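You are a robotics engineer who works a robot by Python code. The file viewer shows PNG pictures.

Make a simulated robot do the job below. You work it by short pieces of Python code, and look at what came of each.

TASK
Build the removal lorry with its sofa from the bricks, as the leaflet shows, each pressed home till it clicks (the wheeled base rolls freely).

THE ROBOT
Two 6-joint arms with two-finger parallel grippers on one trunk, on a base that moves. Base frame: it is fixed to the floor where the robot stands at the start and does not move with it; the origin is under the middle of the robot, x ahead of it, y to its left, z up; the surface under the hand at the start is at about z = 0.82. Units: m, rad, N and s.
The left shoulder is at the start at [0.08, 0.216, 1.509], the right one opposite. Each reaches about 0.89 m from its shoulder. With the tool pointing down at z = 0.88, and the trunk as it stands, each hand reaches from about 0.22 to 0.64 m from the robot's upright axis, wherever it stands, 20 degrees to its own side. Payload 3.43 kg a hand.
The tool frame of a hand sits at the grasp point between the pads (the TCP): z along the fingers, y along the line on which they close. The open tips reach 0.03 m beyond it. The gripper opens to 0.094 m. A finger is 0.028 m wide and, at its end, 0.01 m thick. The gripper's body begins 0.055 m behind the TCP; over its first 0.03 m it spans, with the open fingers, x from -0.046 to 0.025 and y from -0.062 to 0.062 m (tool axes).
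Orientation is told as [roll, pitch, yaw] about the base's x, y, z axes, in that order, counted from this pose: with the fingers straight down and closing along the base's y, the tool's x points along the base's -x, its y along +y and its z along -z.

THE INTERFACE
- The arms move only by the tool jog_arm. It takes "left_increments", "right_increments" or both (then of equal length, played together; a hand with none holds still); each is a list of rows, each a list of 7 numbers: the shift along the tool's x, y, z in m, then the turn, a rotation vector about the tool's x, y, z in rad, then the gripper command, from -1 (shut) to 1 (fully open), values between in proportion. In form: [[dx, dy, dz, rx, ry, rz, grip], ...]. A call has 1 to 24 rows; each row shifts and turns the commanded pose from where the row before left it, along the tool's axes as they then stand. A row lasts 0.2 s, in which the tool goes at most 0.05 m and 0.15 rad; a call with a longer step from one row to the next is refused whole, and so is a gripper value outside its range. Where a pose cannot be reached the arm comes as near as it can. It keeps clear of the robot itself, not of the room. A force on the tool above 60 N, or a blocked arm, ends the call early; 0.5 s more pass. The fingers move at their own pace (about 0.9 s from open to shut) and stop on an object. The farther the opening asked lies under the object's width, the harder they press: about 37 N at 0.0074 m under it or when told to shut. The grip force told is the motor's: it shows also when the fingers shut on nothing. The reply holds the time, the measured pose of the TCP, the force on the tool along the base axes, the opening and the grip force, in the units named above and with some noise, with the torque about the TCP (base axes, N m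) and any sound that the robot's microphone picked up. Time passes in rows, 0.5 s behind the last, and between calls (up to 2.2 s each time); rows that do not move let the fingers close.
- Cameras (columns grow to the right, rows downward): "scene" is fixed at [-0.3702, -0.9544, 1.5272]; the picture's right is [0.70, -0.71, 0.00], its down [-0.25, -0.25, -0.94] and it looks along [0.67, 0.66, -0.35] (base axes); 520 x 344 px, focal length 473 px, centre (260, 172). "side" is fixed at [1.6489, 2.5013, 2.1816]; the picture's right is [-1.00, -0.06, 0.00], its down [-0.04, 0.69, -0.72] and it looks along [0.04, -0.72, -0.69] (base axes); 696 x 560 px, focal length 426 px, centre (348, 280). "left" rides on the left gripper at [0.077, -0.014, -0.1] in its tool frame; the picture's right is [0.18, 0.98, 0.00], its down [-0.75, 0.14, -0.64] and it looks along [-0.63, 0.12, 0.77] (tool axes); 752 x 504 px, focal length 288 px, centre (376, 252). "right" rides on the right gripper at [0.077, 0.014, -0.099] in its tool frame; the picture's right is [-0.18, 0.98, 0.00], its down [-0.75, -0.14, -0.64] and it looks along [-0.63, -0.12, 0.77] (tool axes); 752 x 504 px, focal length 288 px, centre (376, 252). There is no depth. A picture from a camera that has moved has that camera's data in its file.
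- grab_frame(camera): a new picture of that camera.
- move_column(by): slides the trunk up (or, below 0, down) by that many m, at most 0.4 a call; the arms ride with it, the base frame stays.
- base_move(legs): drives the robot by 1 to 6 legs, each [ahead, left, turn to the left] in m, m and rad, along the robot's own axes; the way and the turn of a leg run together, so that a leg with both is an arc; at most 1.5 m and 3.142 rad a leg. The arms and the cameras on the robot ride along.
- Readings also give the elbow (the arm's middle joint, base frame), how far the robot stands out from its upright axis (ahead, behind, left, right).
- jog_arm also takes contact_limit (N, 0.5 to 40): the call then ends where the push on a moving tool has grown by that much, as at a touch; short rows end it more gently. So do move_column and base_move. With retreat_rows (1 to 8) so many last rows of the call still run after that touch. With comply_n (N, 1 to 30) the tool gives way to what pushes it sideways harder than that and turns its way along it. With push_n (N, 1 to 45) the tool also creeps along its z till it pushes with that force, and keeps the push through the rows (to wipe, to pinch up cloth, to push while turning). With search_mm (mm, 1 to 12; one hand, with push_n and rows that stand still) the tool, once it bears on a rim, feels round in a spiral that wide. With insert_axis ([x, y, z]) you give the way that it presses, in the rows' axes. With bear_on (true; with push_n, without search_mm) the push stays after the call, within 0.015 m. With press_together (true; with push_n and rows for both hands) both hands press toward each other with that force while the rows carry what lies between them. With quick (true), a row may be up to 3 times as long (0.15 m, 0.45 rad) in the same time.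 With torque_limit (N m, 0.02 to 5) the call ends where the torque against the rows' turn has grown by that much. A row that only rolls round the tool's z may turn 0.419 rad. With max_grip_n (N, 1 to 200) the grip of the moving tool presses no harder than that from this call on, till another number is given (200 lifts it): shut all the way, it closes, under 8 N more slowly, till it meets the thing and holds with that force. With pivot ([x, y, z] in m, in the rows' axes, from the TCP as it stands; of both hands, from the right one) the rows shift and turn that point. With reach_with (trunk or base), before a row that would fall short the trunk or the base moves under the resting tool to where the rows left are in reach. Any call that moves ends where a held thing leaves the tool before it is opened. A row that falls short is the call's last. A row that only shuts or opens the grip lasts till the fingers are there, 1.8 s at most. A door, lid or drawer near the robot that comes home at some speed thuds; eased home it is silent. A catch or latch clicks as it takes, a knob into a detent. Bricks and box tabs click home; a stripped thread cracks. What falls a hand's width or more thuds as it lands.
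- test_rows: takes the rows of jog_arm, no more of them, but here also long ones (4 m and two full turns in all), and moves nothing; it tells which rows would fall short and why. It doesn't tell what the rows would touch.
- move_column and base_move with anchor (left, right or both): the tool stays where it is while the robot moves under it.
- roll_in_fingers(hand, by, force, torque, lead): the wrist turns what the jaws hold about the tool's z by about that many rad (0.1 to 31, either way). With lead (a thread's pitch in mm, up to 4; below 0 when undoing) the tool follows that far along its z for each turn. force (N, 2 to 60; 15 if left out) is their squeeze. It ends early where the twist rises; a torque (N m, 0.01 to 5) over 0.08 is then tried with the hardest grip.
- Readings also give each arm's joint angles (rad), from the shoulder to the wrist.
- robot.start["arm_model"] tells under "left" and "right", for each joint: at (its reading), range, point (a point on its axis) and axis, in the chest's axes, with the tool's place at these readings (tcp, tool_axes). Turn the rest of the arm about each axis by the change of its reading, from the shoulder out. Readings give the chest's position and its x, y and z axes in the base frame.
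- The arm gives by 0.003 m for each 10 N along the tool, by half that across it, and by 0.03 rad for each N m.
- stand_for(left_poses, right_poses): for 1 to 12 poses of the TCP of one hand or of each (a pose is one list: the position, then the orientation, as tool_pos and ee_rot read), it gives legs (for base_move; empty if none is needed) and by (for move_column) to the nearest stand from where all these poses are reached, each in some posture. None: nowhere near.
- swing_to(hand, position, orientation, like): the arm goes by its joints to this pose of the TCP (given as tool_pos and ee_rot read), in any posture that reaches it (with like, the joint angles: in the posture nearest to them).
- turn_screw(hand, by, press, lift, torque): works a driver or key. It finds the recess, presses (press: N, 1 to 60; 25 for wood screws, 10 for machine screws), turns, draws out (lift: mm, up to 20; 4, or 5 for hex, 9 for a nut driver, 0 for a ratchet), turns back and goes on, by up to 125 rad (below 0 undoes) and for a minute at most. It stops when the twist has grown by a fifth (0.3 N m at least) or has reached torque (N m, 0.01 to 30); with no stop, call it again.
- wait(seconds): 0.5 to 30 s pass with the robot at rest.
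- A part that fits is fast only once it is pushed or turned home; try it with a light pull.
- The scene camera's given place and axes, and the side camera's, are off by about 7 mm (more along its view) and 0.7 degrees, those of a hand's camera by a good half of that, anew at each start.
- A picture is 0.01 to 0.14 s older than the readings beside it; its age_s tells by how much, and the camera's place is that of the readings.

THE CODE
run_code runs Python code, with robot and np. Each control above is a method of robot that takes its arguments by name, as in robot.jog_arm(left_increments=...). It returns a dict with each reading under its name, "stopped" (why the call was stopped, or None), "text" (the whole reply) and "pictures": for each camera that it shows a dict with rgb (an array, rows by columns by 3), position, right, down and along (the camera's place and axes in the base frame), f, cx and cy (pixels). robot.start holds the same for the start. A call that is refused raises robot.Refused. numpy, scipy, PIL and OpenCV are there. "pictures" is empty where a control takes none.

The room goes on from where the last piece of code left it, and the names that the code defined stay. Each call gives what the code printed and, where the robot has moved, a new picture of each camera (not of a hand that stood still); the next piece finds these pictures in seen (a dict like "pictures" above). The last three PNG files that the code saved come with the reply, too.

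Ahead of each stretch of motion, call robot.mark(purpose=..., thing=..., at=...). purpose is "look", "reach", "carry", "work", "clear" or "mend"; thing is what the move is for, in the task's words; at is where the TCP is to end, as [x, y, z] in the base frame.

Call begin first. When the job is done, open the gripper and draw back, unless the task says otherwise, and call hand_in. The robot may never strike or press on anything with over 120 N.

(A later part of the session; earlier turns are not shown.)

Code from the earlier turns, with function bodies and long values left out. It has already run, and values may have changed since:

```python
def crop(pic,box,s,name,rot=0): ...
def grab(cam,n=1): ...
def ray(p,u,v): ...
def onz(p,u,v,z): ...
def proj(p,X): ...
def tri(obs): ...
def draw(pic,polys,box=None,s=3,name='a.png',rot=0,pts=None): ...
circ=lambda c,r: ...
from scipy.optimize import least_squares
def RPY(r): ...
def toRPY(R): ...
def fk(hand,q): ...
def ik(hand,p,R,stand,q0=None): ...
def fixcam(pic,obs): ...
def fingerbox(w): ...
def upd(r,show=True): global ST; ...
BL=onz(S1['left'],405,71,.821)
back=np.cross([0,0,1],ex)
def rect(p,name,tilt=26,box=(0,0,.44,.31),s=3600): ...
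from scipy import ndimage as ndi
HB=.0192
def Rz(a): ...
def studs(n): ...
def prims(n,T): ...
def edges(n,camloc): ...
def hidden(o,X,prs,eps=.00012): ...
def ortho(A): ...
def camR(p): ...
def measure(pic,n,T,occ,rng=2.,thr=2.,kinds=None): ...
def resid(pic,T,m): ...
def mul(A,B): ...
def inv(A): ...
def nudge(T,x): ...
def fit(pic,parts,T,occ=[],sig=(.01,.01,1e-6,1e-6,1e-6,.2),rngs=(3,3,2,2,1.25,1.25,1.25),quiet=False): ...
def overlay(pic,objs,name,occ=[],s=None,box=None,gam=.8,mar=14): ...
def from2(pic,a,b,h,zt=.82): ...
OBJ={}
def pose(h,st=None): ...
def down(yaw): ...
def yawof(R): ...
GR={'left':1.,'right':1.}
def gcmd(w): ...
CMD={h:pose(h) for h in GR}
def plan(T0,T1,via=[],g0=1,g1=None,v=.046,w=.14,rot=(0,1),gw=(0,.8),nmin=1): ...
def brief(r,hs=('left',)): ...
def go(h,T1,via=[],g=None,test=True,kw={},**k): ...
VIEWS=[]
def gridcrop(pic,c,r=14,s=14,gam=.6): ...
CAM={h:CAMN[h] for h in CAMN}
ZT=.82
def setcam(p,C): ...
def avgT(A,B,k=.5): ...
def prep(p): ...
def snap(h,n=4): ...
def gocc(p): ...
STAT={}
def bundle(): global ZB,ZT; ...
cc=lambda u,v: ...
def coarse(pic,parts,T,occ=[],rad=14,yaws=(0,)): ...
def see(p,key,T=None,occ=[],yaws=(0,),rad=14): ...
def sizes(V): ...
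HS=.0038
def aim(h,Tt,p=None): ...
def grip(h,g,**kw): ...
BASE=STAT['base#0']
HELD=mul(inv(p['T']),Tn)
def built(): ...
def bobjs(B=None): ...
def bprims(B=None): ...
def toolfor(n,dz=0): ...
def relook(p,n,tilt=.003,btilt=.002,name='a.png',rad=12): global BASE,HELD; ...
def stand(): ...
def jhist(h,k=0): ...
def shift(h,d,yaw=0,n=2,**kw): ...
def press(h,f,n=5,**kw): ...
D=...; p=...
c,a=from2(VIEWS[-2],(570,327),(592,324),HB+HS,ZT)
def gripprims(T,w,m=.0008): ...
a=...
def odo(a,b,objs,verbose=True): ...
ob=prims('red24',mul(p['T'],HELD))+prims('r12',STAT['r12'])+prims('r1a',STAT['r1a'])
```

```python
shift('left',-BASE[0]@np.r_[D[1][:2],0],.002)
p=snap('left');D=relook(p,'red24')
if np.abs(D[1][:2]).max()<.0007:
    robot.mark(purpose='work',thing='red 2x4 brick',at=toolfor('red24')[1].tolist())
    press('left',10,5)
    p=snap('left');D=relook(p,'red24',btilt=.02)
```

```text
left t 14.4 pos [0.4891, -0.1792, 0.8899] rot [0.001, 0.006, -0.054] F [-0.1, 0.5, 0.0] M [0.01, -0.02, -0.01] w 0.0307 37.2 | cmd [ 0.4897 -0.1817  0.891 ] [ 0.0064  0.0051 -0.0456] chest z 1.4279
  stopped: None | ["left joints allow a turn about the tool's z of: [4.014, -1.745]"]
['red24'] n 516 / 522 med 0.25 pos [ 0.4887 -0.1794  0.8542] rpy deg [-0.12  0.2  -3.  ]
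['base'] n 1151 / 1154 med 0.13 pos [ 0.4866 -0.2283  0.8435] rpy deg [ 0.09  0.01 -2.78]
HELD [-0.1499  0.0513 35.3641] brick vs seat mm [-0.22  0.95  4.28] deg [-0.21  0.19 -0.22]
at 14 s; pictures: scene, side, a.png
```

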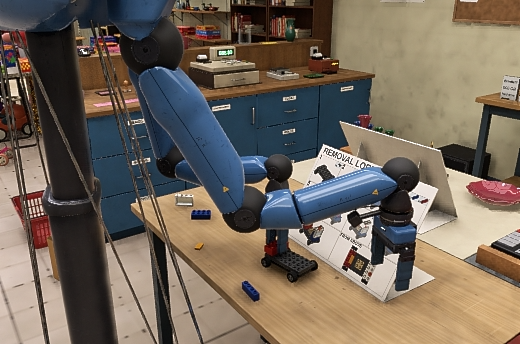

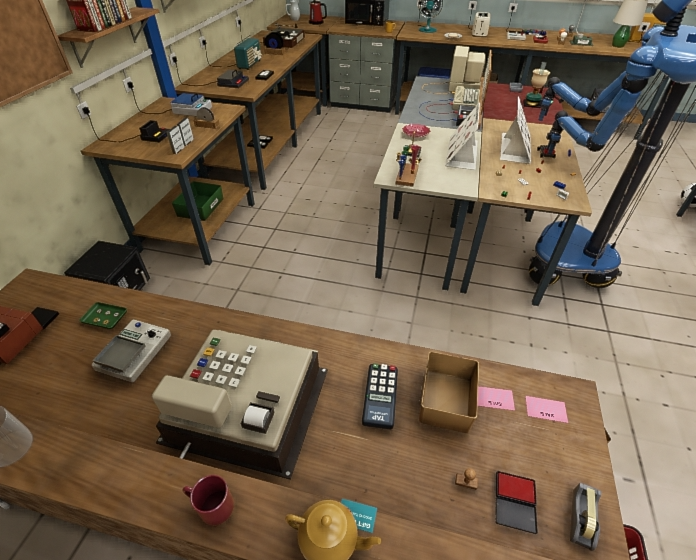

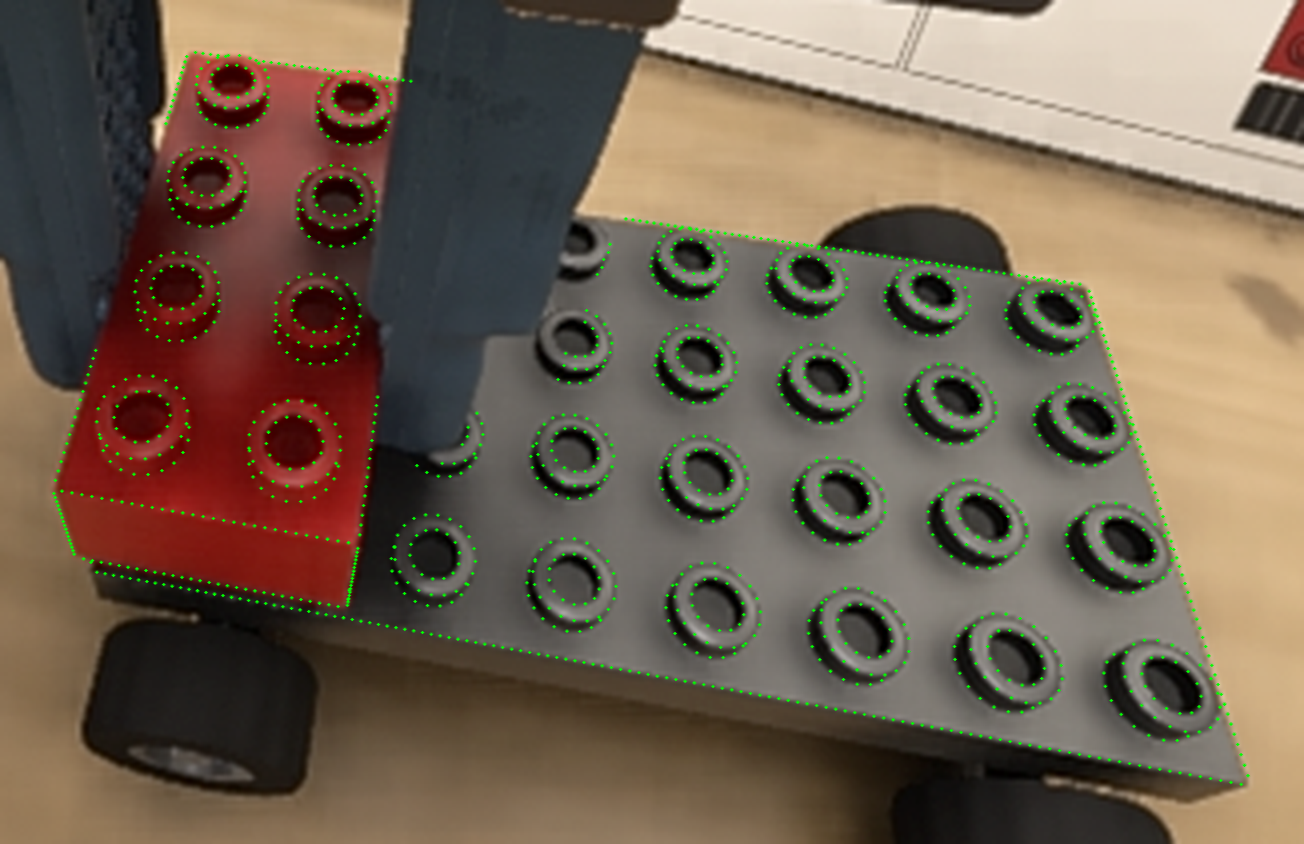

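```python
odo(VIEWS[-2],VIEWS[-1],ob)
robot.mark(purpose='work',thing='red 2x4 brick',at=toolfor('red24')[1].tolist())
r=press('left',10,5)
p=snap('left');D=relook(p,'red24',btilt=.02)
```

```text
corr [-0.3058 -0.3018  0.4143 -0.9049 -1.7906 -1.8541] step mm [-0.4552 -0.5612 -0.0373] res 0.0012528706930608235 0.004896207790461543
left t 15.6 pos [0.4881, -0.1803, 0.8904] rot [0.0, 0.003, -0.049] F [-2.2, 0.0, 10.3] M [-0.13, -0.11, -0.02] w 0.0307 37.2 | cmd [ 0.4897 -0.1817  0.8904] [ 0.0064  0.0051 -0.0456] chest z 1.4282
  stopped: None | ['left_mean force: [-0.22, 0.17, 8.67]', 'right_mean force: [-0.02, -0.06, 0.16]', "left joints allow a turn about the tool's z of: [4.014, -1.745]"]
['red24'] n 516 / 522 med 0.24 pos [ 0.4884 -0.1817  0.8548] rpy deg [-0.23  0.06 -2.74]
['base'] n 1149 / 1154 med 0.13 pos [ 0.4862 -0.2305  0.8443] rpy deg [ 0.26  0.06 -2.83]
HELD [-0.1569  0.0398 35.3736] brick vs seat mm [-0.2   0.92  3.83] deg [-0.49  0.    0.09]
at 16 s; pictures: scene, side, a.png
```

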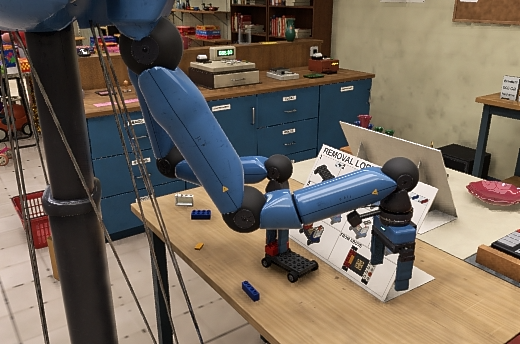

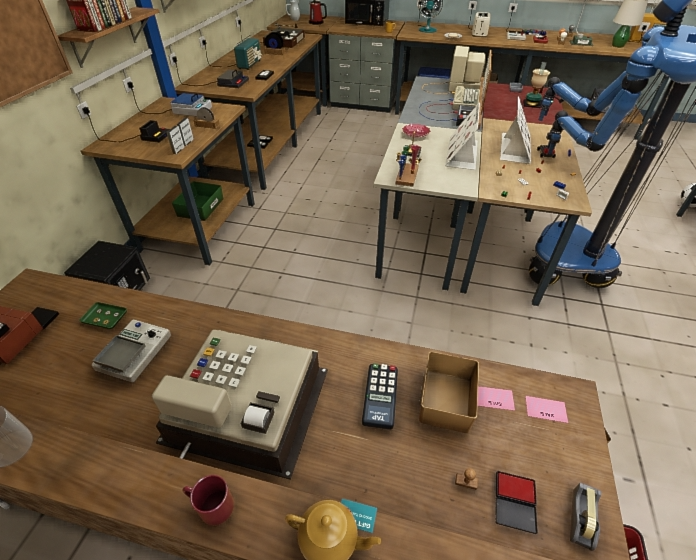

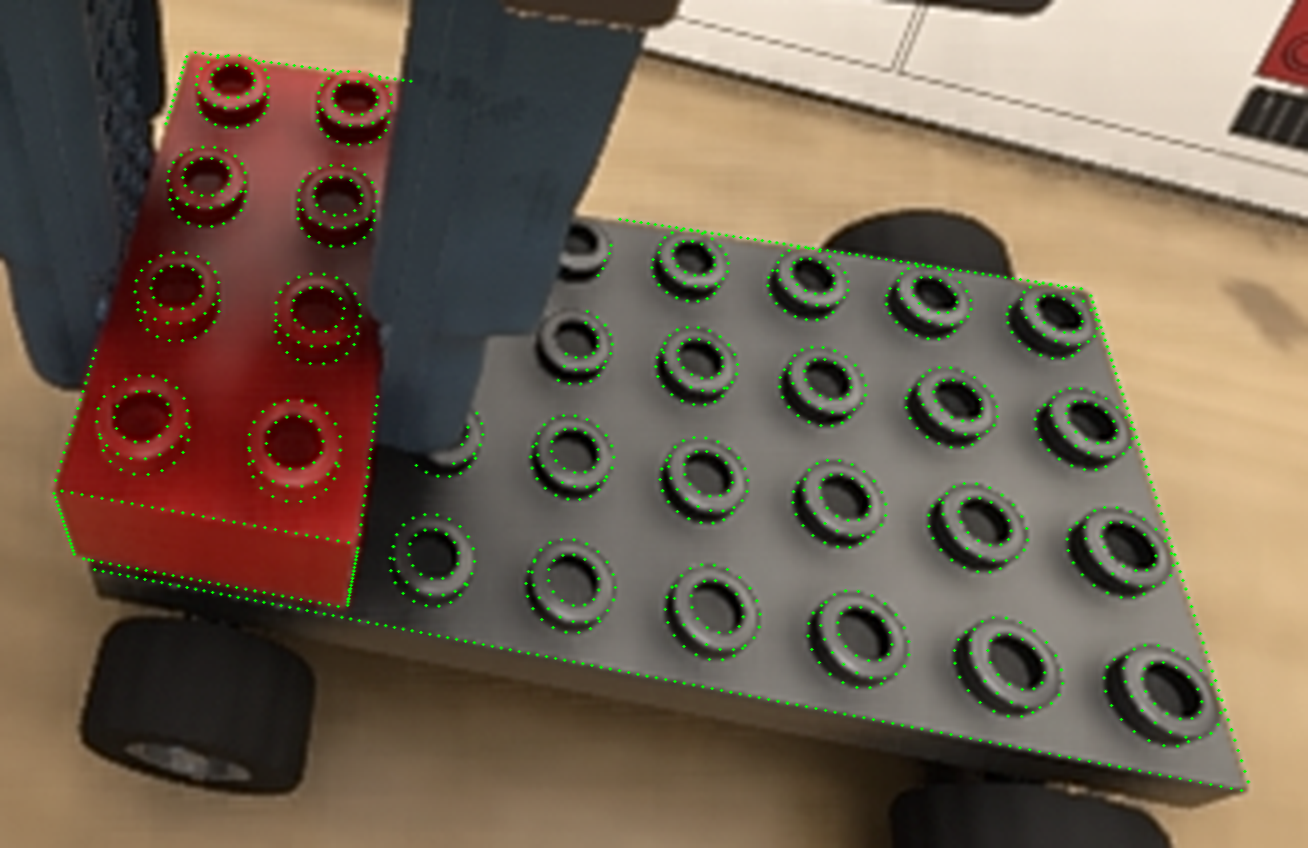

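```python
robot.mark(purpose='mend',thing='red 2x4 brick',at=toolfor('red24')[1].tolist())
shift('left',np.array([0,0,.004]))
p=snap('left');D=relook(p,'red24');jhist('left',5)
```

```text
left t 16.4 pos [0.4882, -0.1799, 0.8905] rot [0.007, 0.005, -0.048] F [0.4, 0.0, 1.2] M [-0.02, -0.03, 0.0] w 0.0307 37.0 | cmd [ 0.4897 -0.1817  0.8944] [ 0.0064  0.0051 -0.0456] chest z 1.4284
  stopped: None | ["left joints allow a turn about the tool's z of: [4.014, -1.745]"]
['red24'] n 519 / 522 med 0.25 pos [ 0.4878 -0.1801  0.8545] rpy deg [ 0.16  0.21 -2.66]
['base'] n 1151 / 1155 med 0.13 pos [ 0.4856 -0.229   0.8438] rpy deg [ 0.07  0.06 -2.9 ]
HELD [-0.1444  0.0327 35.3623] brick vs seat mm [-0.27  0.96  4.31] deg [0.09 0.15 0.24]
13.9 dcmd None read-cmd [ 0.8 -8.3  7.1  2.8  6.3 -8.3] act-read [ 0.3  1.6 -1.8  0.8 -1.5  0.2]
14.4 dcmd [-1.2  2.5 -3.1  0.   0.6  3.2] read-cmd [ -0.  -10.8   8.2   2.8   6.7  -9.5] act-read [ 1.2  1.7 -1.4 -0.1 -0.5  0.9]
15.6 dcmd [-0.  -0.1 -1.7 -0.   1.8 -0. ] read-cmd [-2.  -5.7  4.9  0.8  7.  -0.5] act-read [-0.8  0.8  0.3  0.  -0.6 -0. ]
16.4 dcmd [  0.    0.9  11.5   0.  -12.3   0. ] read-cmd [-3.  -6.6 -6.6 -0.2 12.3  0.5] act-read [-0.3  1.  -0.7  0.1 -0.3  0.8]
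at 17 s; pictures: scene, side, a.png
```

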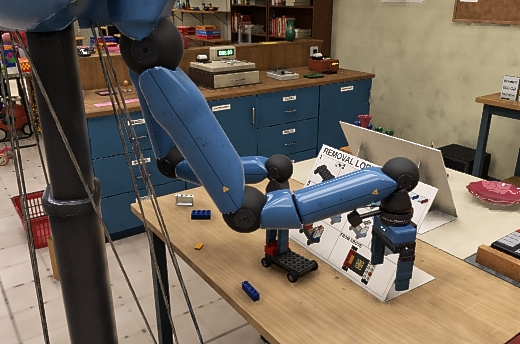

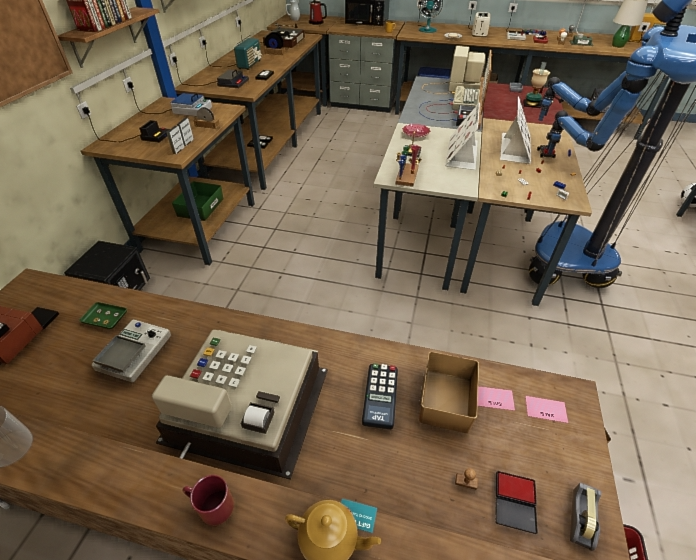

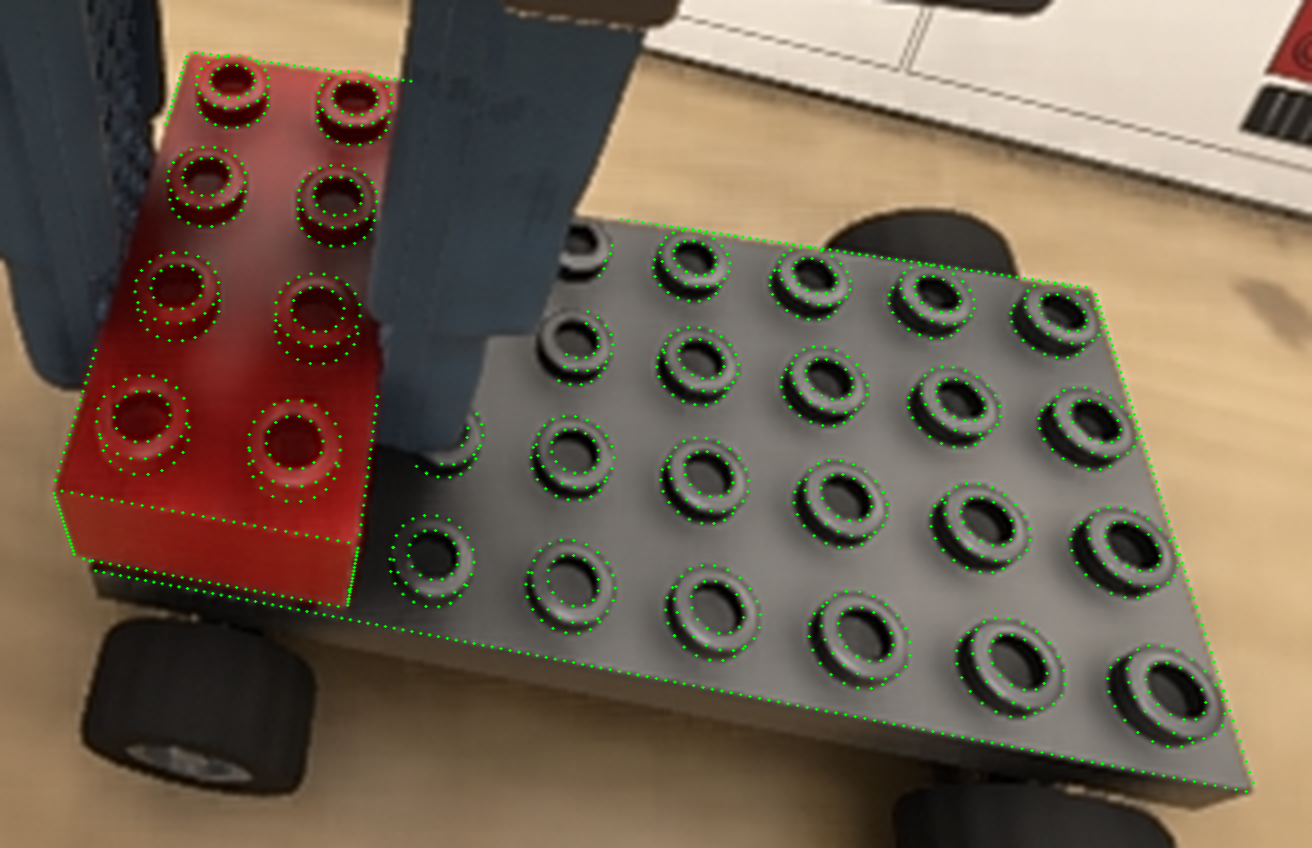

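```python
CMD['left']=(CMD['left'][0],np.r_[CMD['left'][1][:2],.8905])
def steps(h,ds,**kw):
    R,t=CMD[h];rows=[[*map(float,R.T@np.array(d)),0,0,0,float(GR[h])] for d in ds]
    r=upd(robot.jog_arm(**{h+'_increments':rows},**kw),False);CMD[h]=(R,t+np.sum(ds,0)) if not r['stopped'] else (R,pose(h)[1]);brief(r,[h]);return r
steps('left',[[0,0,.002],[0.0002,-.001,0]])
p=snap('left');D=relook(p,'red24');jhist('left',8)
```

```text
left t 17.1 pos [0.4884, -0.1807, 0.8925] rot [0.009, 0.007, -0.048] F [-0.9, 0.8, 0.8] M [0.01, -0.04, 0.0] w 0.0307 37.4 | cmd [ 0.4899 -0.1827  0.8925] [ 0.0064  0.0051 -0.0456] chest z 1.4285
  stopped: None | ["left joints allow a turn about the tool's z of: [4.014, -1.745]"]
['red24'] n 516 / 522 med 0.25 pos [ 0.4885 -0.1807  0.8567] rpy deg [ 0.24  0.24 -2.65]
['base'] n 1159 / 1160 med 0.13 pos [ 0.4861 -0.2294  0.8442] rpy deg [ 0.1   0.04 -2.89]
HELD [-0.1436  0.0258 35.3659] brick vs seat mm [-0.1   0.84  6.04] deg [0.14 0.2  0.25]
16.4 dcmd None read-cmd [-2.7 -6.3 -6.7 -0.2 12.2  0.2] act-read [-0.6  0.7 -0.5  0.1 -0.2  1.1]
17.1 dcmd [-0.4  2.3 -8.8  0.   6.5  0.4] read-cmd [-2.3 -6.7  6.1 -0.2  0.7 -0.3] act-read [ 0.1  2.4 -2.3 -0.4 -2.9  0.9]
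at 17 s; pictures: scene, side, a.png
```

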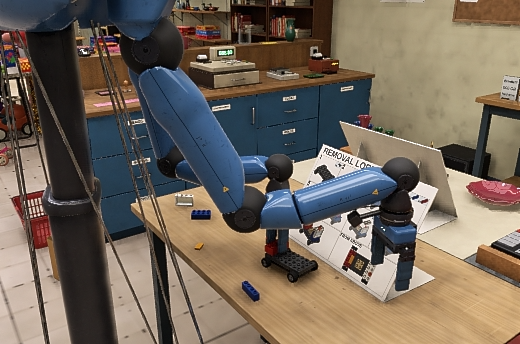

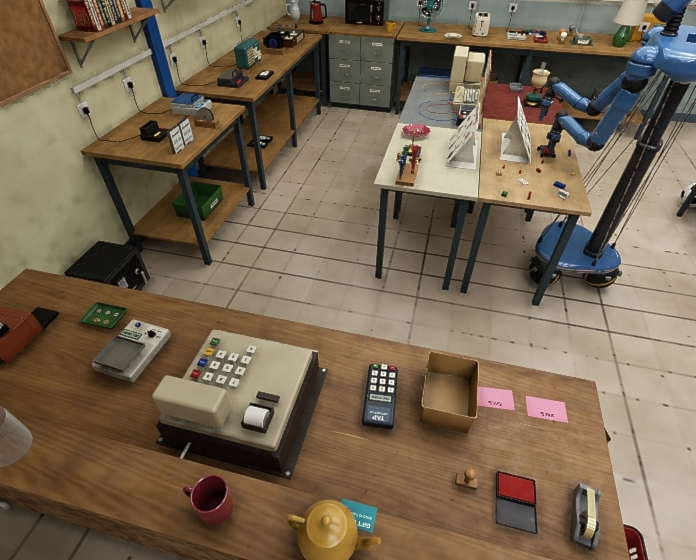

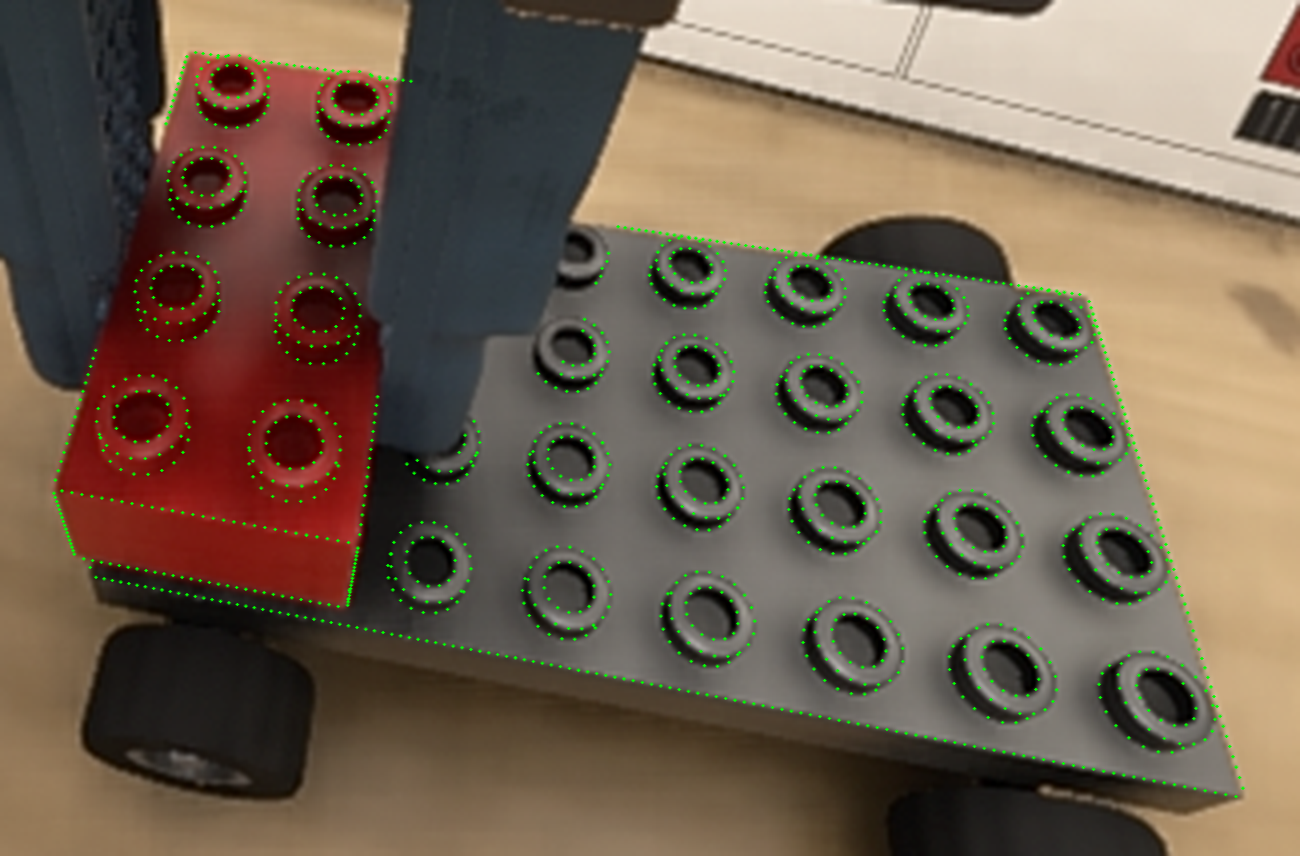

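```python
def align(h,n,z=.0052,tol=.0003,it=3,gain=1.):
    global p,D
    for i in range(it):
        if np.abs(D[1][:2]).max()<tol and D[1][2]<z+.0008: return True
        d=-BASE[0]@np.r_[D[1][:2]*gain,0];d[2]=min(0,z-D[1][2])
        steps(h,[d]);p=snap(h);D=relook(p,n)
    return np.abs(D[1][:2]).max()<tol and D[1][2]<z+.0008
robot.mark(purpose='carry',thing='red 2x4 brick',at=toolfor('red24')[1].tolist())
ok=align('left','red24',z=.0054,it=2);print(ok)
if ok:
    robot.mark(purpose='work',thing='red 2x4 brick',at=toolfor('red24')[1].tolist())
    steps('left',[[0,0,-.0015]]*3)
    p=snap('left');D=relook(p,'red24',btilt=.02)
jhist('left',9)
```

```text
left t 17.8 pos [0.489, -0.1821, 0.8914] rot [0.009, 0.007, -0.048] F [1.0, -0.4, 0.2] M [0.02, 0.0, 0.0] w 0.0307 37.4 | cmd [ 0.49   -0.1835  0.8919] [ 0.0064  0.0051 -0.0456] chest z 1.4285
  stopped: None | ["left joints allow a turn about the tool's z of: [4.014, -1.745]"]
['red24'] n 518 / 522 med 0.19 pos [ 0.4879 -0.1819  0.8563] rpy deg [ 0.18  0.23 -2.7 ]
['base'] n 1142 / 1146 med 0.13 pos [ 0.486  -0.2296  0.8443] rpy deg [ 0.06  0.03 -2.92]
HELD [-0.1414  0.0263 35.3629] brick vs seat mm [-0.5  -0.22  5.57] deg [0.12 0.21 0.22]
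left t 18.5 pos [0.49, -0.1798, 0.8908] rot [0.007, 0.007, -0.048] F [-0.5, -0.5, -0.6] M [0.0, -0.01, 0.0] w 0.0307 36.6 | cmd [ 0.4905 -0.1833  0.8917] [ 0.0064  0.0051 -0.0456] chest z 1.4285
  stopped: None | ["left joints allow a turn about the tool's z of: [4.014, -1.745]"]
['red24'] n 518 / 522 med 0.24 pos [ 0.4889 -0.1804  0.8551] rpy deg [ 0.11  0.28 -2.67]
['base'] n 1152 / 1155 med 0.13 pos [ 0.4859 -0.2285  0.8436] rpy deg [ 0.06  0.04 -2.9 ]
HELD [-0.1345  0.0207 35.3573] brick vs seat mm [0.47 0.21 5.08] deg [0.05 0.24 0.23]
False
17.1 dcmd None read-cmd [-1.8 -6.3  5.9 -0.2  0.5 -0.7] act-read [-0.4  2.1 -2.1 -0.4 -2.7  1.3]
17.8 dcmd [-0.6  2.1 -4.6  0.   2.5  0.6] read-cmd [-3.2 -7.4  6.5 -0.2  0.   0.6] act-read [-0.6  3.1 -1.8 -0.1 -2.3  0.6]
18.5 dcmd [ 1.4 -0.  -0.5 -0.   0.5 -1.4] read-cmd [-1.6 -7.4  5.  -0.2  0.5  0. ] act-read [ 0.7 -0.5  0.9  1.   0.3 -0.9]
at 18 s; pictures: scene, side, a.png
```

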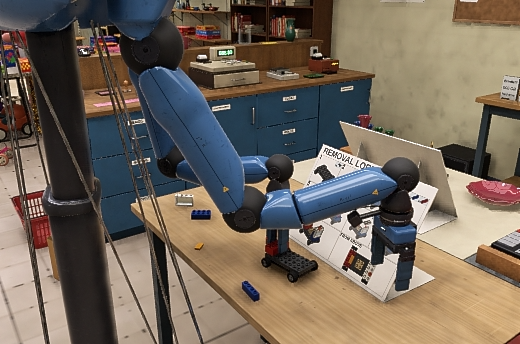

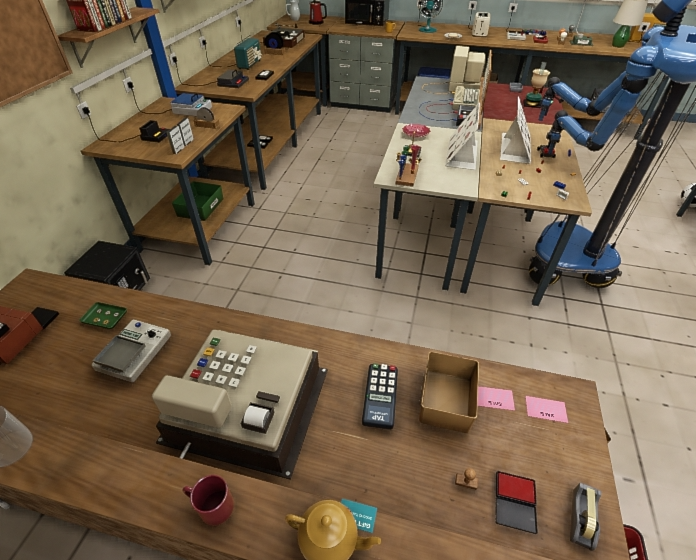

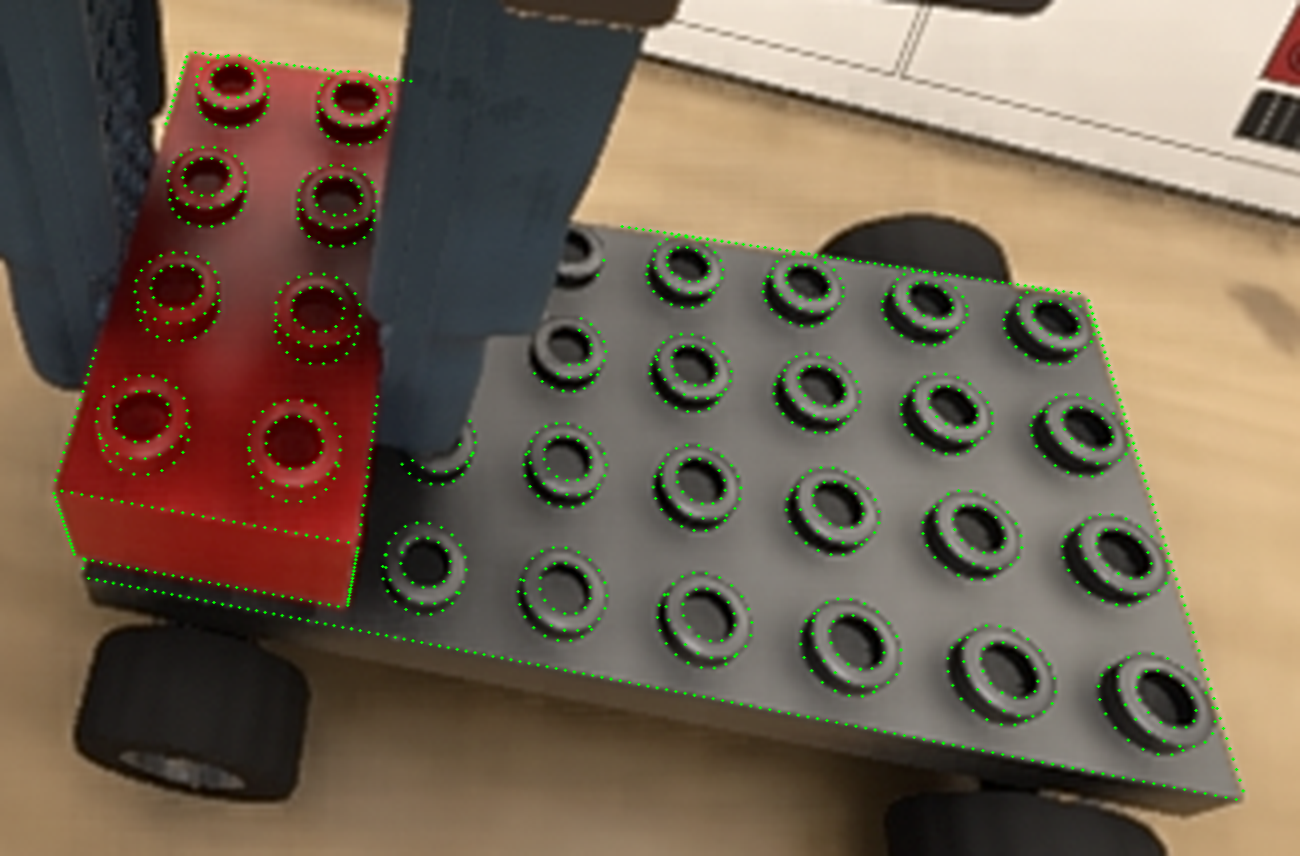

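```python
robot.mark(purpose='work',thing='red 2x4 brick',at=toolfor('red24')[1].tolist())
steps('left',[[-.0003,-.0002,-.0012],[0,0,-.0015],[0,0,-.0015]])
p=snap('left');D=relook(p,'red24',btilt=.02)
```

```text
left t 19.3 pos [0.4884, -0.1828, 0.8882] rot [0.007, 0.005, -0.048] F [0.4, 0.5, 4.6] M [-0.02, 0.02, -0.01] w 0.0307 36.5 | cmd [ 0.4902 -0.1835  0.8875] [ 0.0064  0.0051 -0.0456] chest z 1.4286
  stopped: None | ["left joints allow a turn about the tool's z of: [4.014, -1.745]"]
['red24'] n 519 / 522 med 0.25 pos [ 0.4879 -0.1832  0.8534] rpy deg [ 0.05  0.19 -2.62]
['base'] n 1133 / 1140 med 0.13 pos [ 0.4857 -0.2309  0.8437] rpy deg [ 0.26  0.13 -2.62]
HELD [-0.125   0.0193 35.344 ] brick vs seat mm [ 0.03 -0.18  3.02] deg [-0.2   0.07  0.  ]
at 19 s; pictures: scene, side, a.png
```

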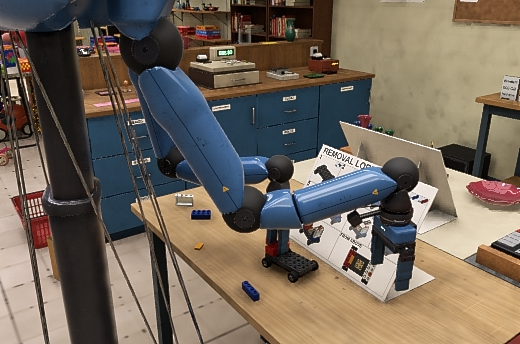

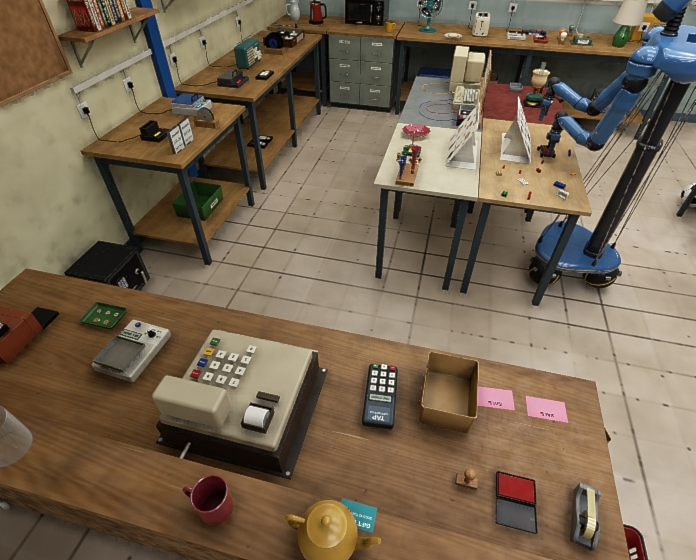

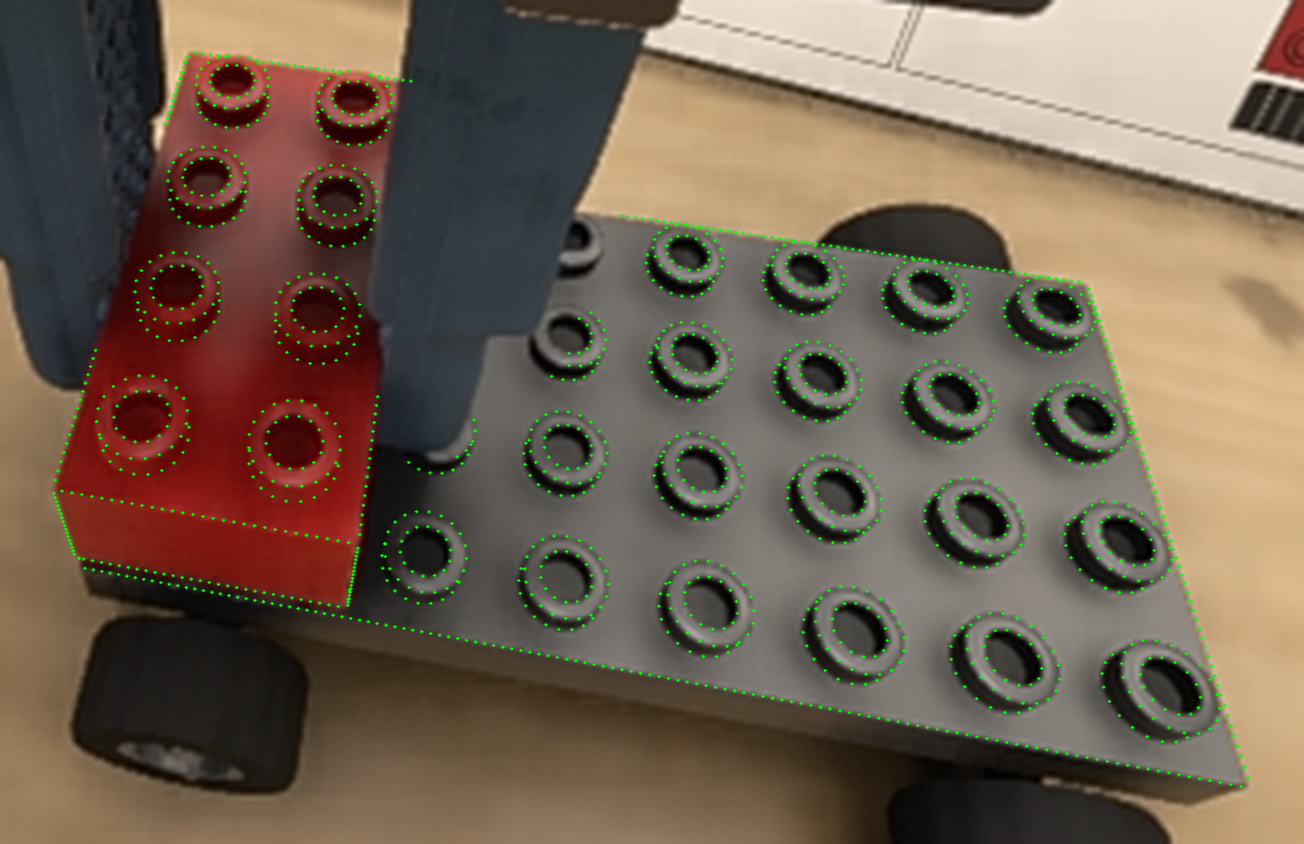

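```python
r=press('left',22,5)
p=snap('left');D=relook(p,'red24',btilt=.02)
```

```text
left t 20.4 pos [0.4895, -0.1826, 0.8883] rot [0.001, -0.001, -0.047] F [0.0, 0.1, 21.1] M [-0.03, -0.01, 0.0] w 0.0307 37.2 | cmd [ 0.4902 -0.1835  0.8883] [ 0.0064  0.0051 -0.0456] chest z 1.4287
  stopped: None | ['left_mean force: [0.73, 0.25, 17.92]', 'right_mean force: [0.01, 0.02, 0.43]', "left joints allow a turn about the tool's z of: [4.014, -1.745]"]
['red24'] n 517 / 522 med 0.24 pos [ 0.4893 -0.1837  0.8531] rpy deg [-0.25 -0.13 -2.6 ]
['base'] n 1125 / 1138 med 0.13 pos [ 0.487  -0.2314  0.8442] rpy deg [ 0.3   0.04 -2.61]
HELD [-0.1783  0.0187 35.4053] brick vs seat mm [ 0.06 -0.16  2.27] deg [-0.55 -0.17  0.  ]
at 20 s; pictures: scene, side, a.png
```

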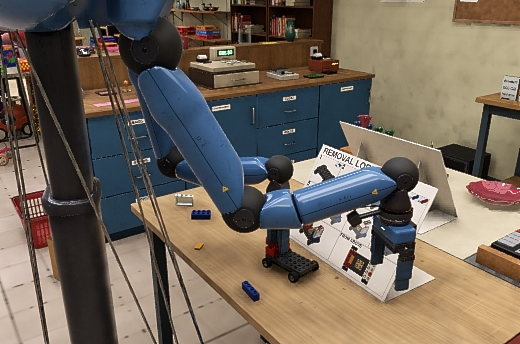

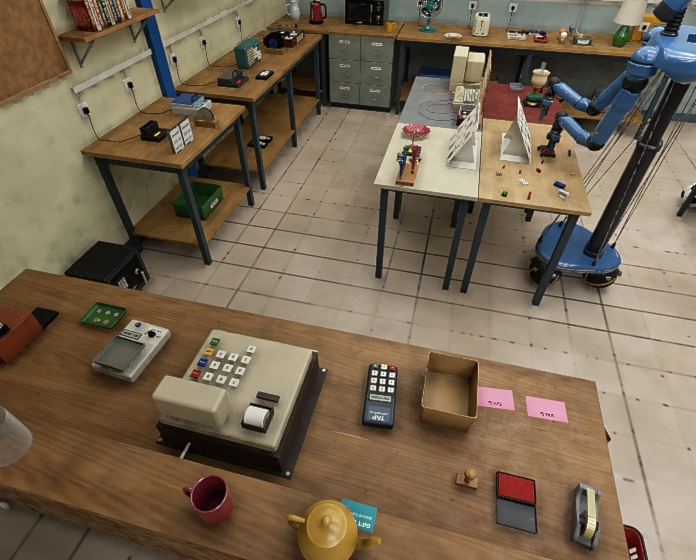

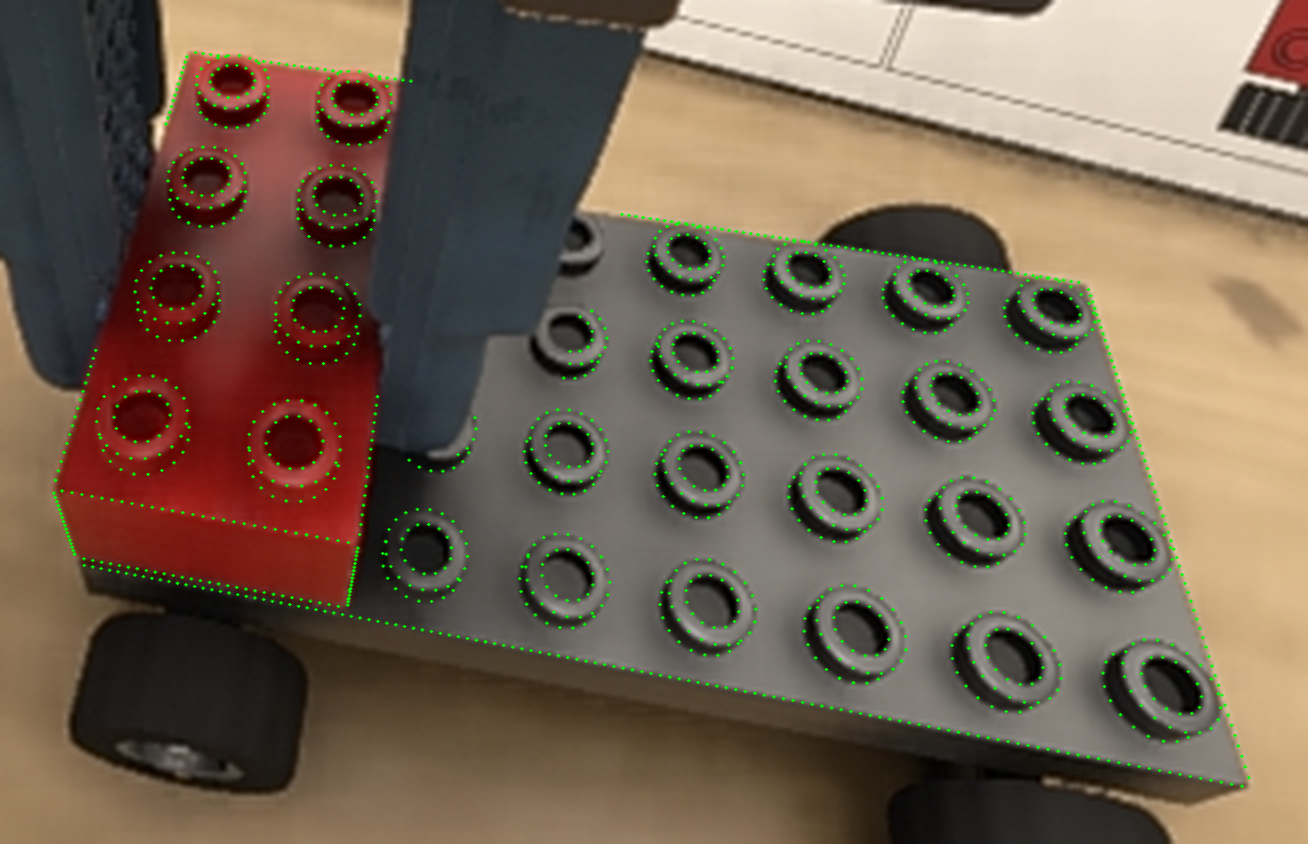

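```python
r=press('left',36,5)
p=snap('left');D=relook(p,'red24',btilt=.02)
```

```text
left t 21.6 pos [0.4888, -0.1854, 0.8866] rot [-0.012, 0.0, -0.048] F [0.6, -0.3, 37.1] M [-0.22, 0.08, 0.01] w 0.0307 37.1 | cmd [ 0.4902 -0.1835  0.8866] [ 0.0064  0.0051 -0.0456] chest z 1.4293
  stopped: None | ['left_mean force: [0.15, -0.27, 31.0]', 'right_mean force: [0.13, -0.12, -0.03]', "left joints allow a turn about the tool's z of: [4.014, -1.745]"]
['red24'] n 520 / 523 med 0.25 pos [ 0.4877 -0.1857  0.8507] rpy deg [-1.04 -0.06 -2.7 ]
['base'] n 1126 / 1128 med 0.13 pos [ 0.4856 -0.2333  0.844 ] rpy deg [ 0.29 -0.02 -2.58]
HELD [ 0.0477 -0.002  35.1344] brick vs seat mm [-0.03 -0.28  0.06] deg [-1.34 -0.04 -0.12]
at 22 s; pictures: scene, side, a.png
```

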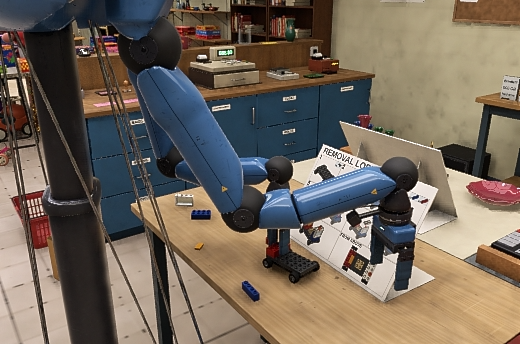

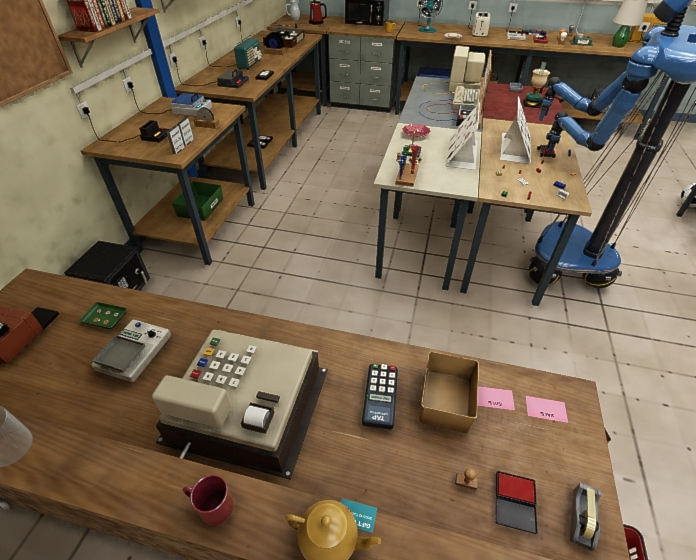

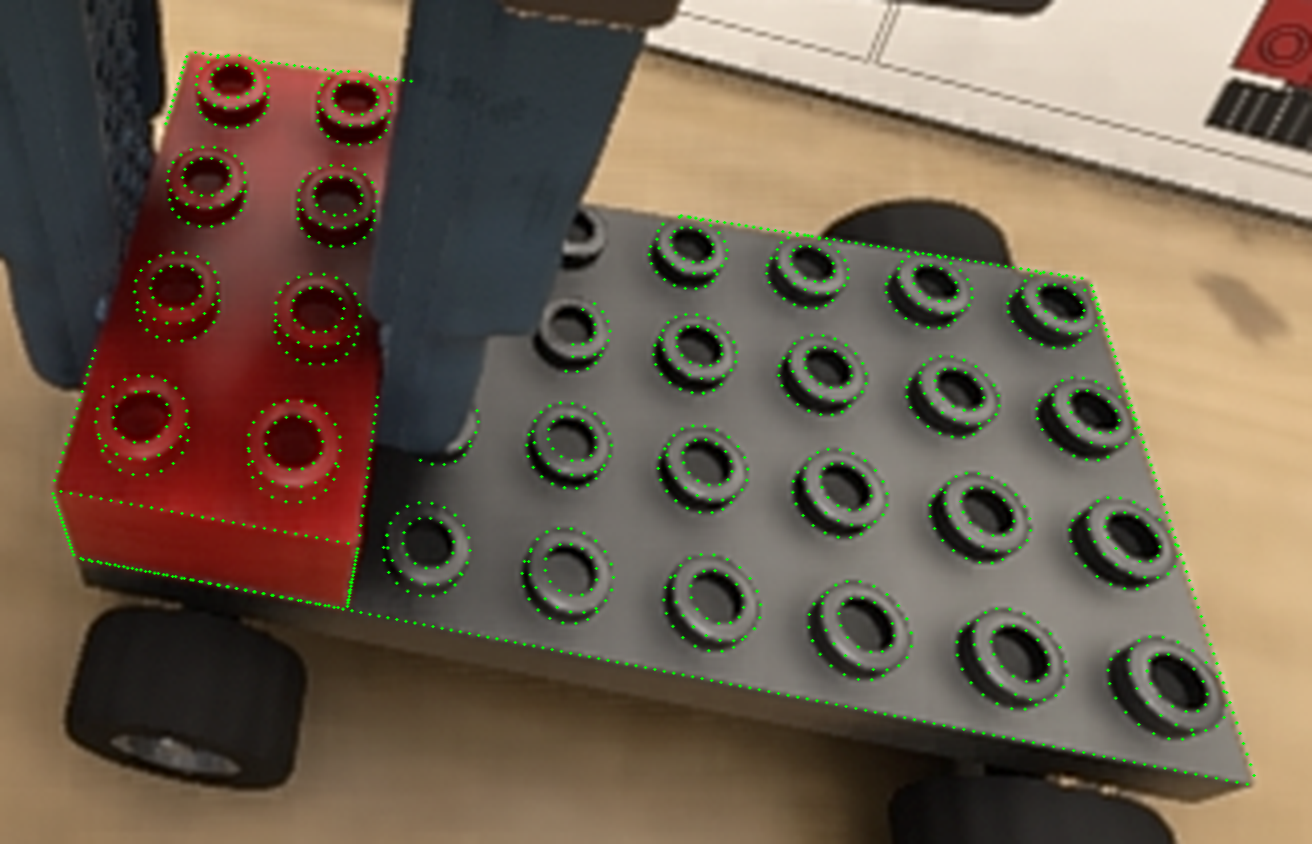

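```python
print(r['text']);print(r.keys())
D=relook(p,'red24',tilt=.03,btilt=.02)
q=dict(p);q['rgb']=(255*(p['rgb']/255.)**.6).astype(np.uint8);crop(q,(320,90,450,190),10,'a.png',180)
```

```text
clock: 21.6
left_tool_pos: [0.4888, -0.1854, 0.8866]
left_ee_rot: [-0.012, 0.0, -0.048]
left_force: [0.6, -0.3, 37.1]
left_mean force: [0.15, -0.27, 31.0]
left_torque: [-0.22, 0.08, 0.01]
left_grip_width: 0.0307
left_gripper_force: 37.1
left_joint angles: [-0.674, 0.103, 0.0, 1.639, 0.007, -1.733, 1.157]
left_elbow: [0.3734, 0.1141, 1.0707]
right_tool_pos: [0.4639, -0.5266, 0.9723]
right_ee_rot: [0.0, -0.004, -0.529]
right_force: [-0.3, -0.5, 0.0]
right_mean force: [0.13, -0.12, -0.03]
right_torque: [0.02, -0.01, 0.01]
right_grip_width: 0.0943
right_gripper_force: 0.1
right_joint angles: [0.264, 0.368, 0.0, 1.546, 0.0, -1.915, -0.264]
right_elbow: [0.2441, -0.3089, 1.1041]
left joints allow a turn about the tool's z of: [4.014, -1.745]
trunk travel left (down, up): [-0.76, 0.08]
robot x, y, heading: [0.1714, 0.0342, -0.524]
stands out: [0.584, 0.376, 0.343, 0.402]
chest position: [0.1693, 0.0386, 1.4293]
chest axes: [[0.864, -0.5035, 0.0023], [0.5035, 0.864, -0.0003], [-0.0018, 0.0014, 1.0]]
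dict_keys(['stopped', 'text', 'clock', 'left_tool_pos', 'left_ee_rot', 'left_force', 'left_mean force', 'left_torque', 'left_grip_width', 'left_gripper_force', 'left_joint angles', 'left_elbow', 'right_tool_pos', 'right_ee_rot', 'right_force', 'right_mean force', 'right_torque', 'right_grip_width', 'right_gripper_force', 'right_joint angles', 'right_elbow', "left joints allow a turn about the tool's z of", 'trunk travel left (down, up)', 'robot x, y, heading', 'stands out', 'chest position', 'chest axes', 'pictures'])
['red24'] n 520 / 523 med 0.24 pos [ 0.4876 -0.1857  0.8508] rpy deg [-1.06  0.08 -2.71]
['base'] n 1126 / 1128 med 0.13 pos [ 0.4856 -0.2333  0.844 ] rpy deg [ 0.29 -0.02 -2.58]
HELD [ 0.1518 -0.0179 35.0298] brick vs seat mm [-0.14 -0.29  0.17] deg [-1.36  0.11 -0.13]
at 22 s; pictures: a.png
```

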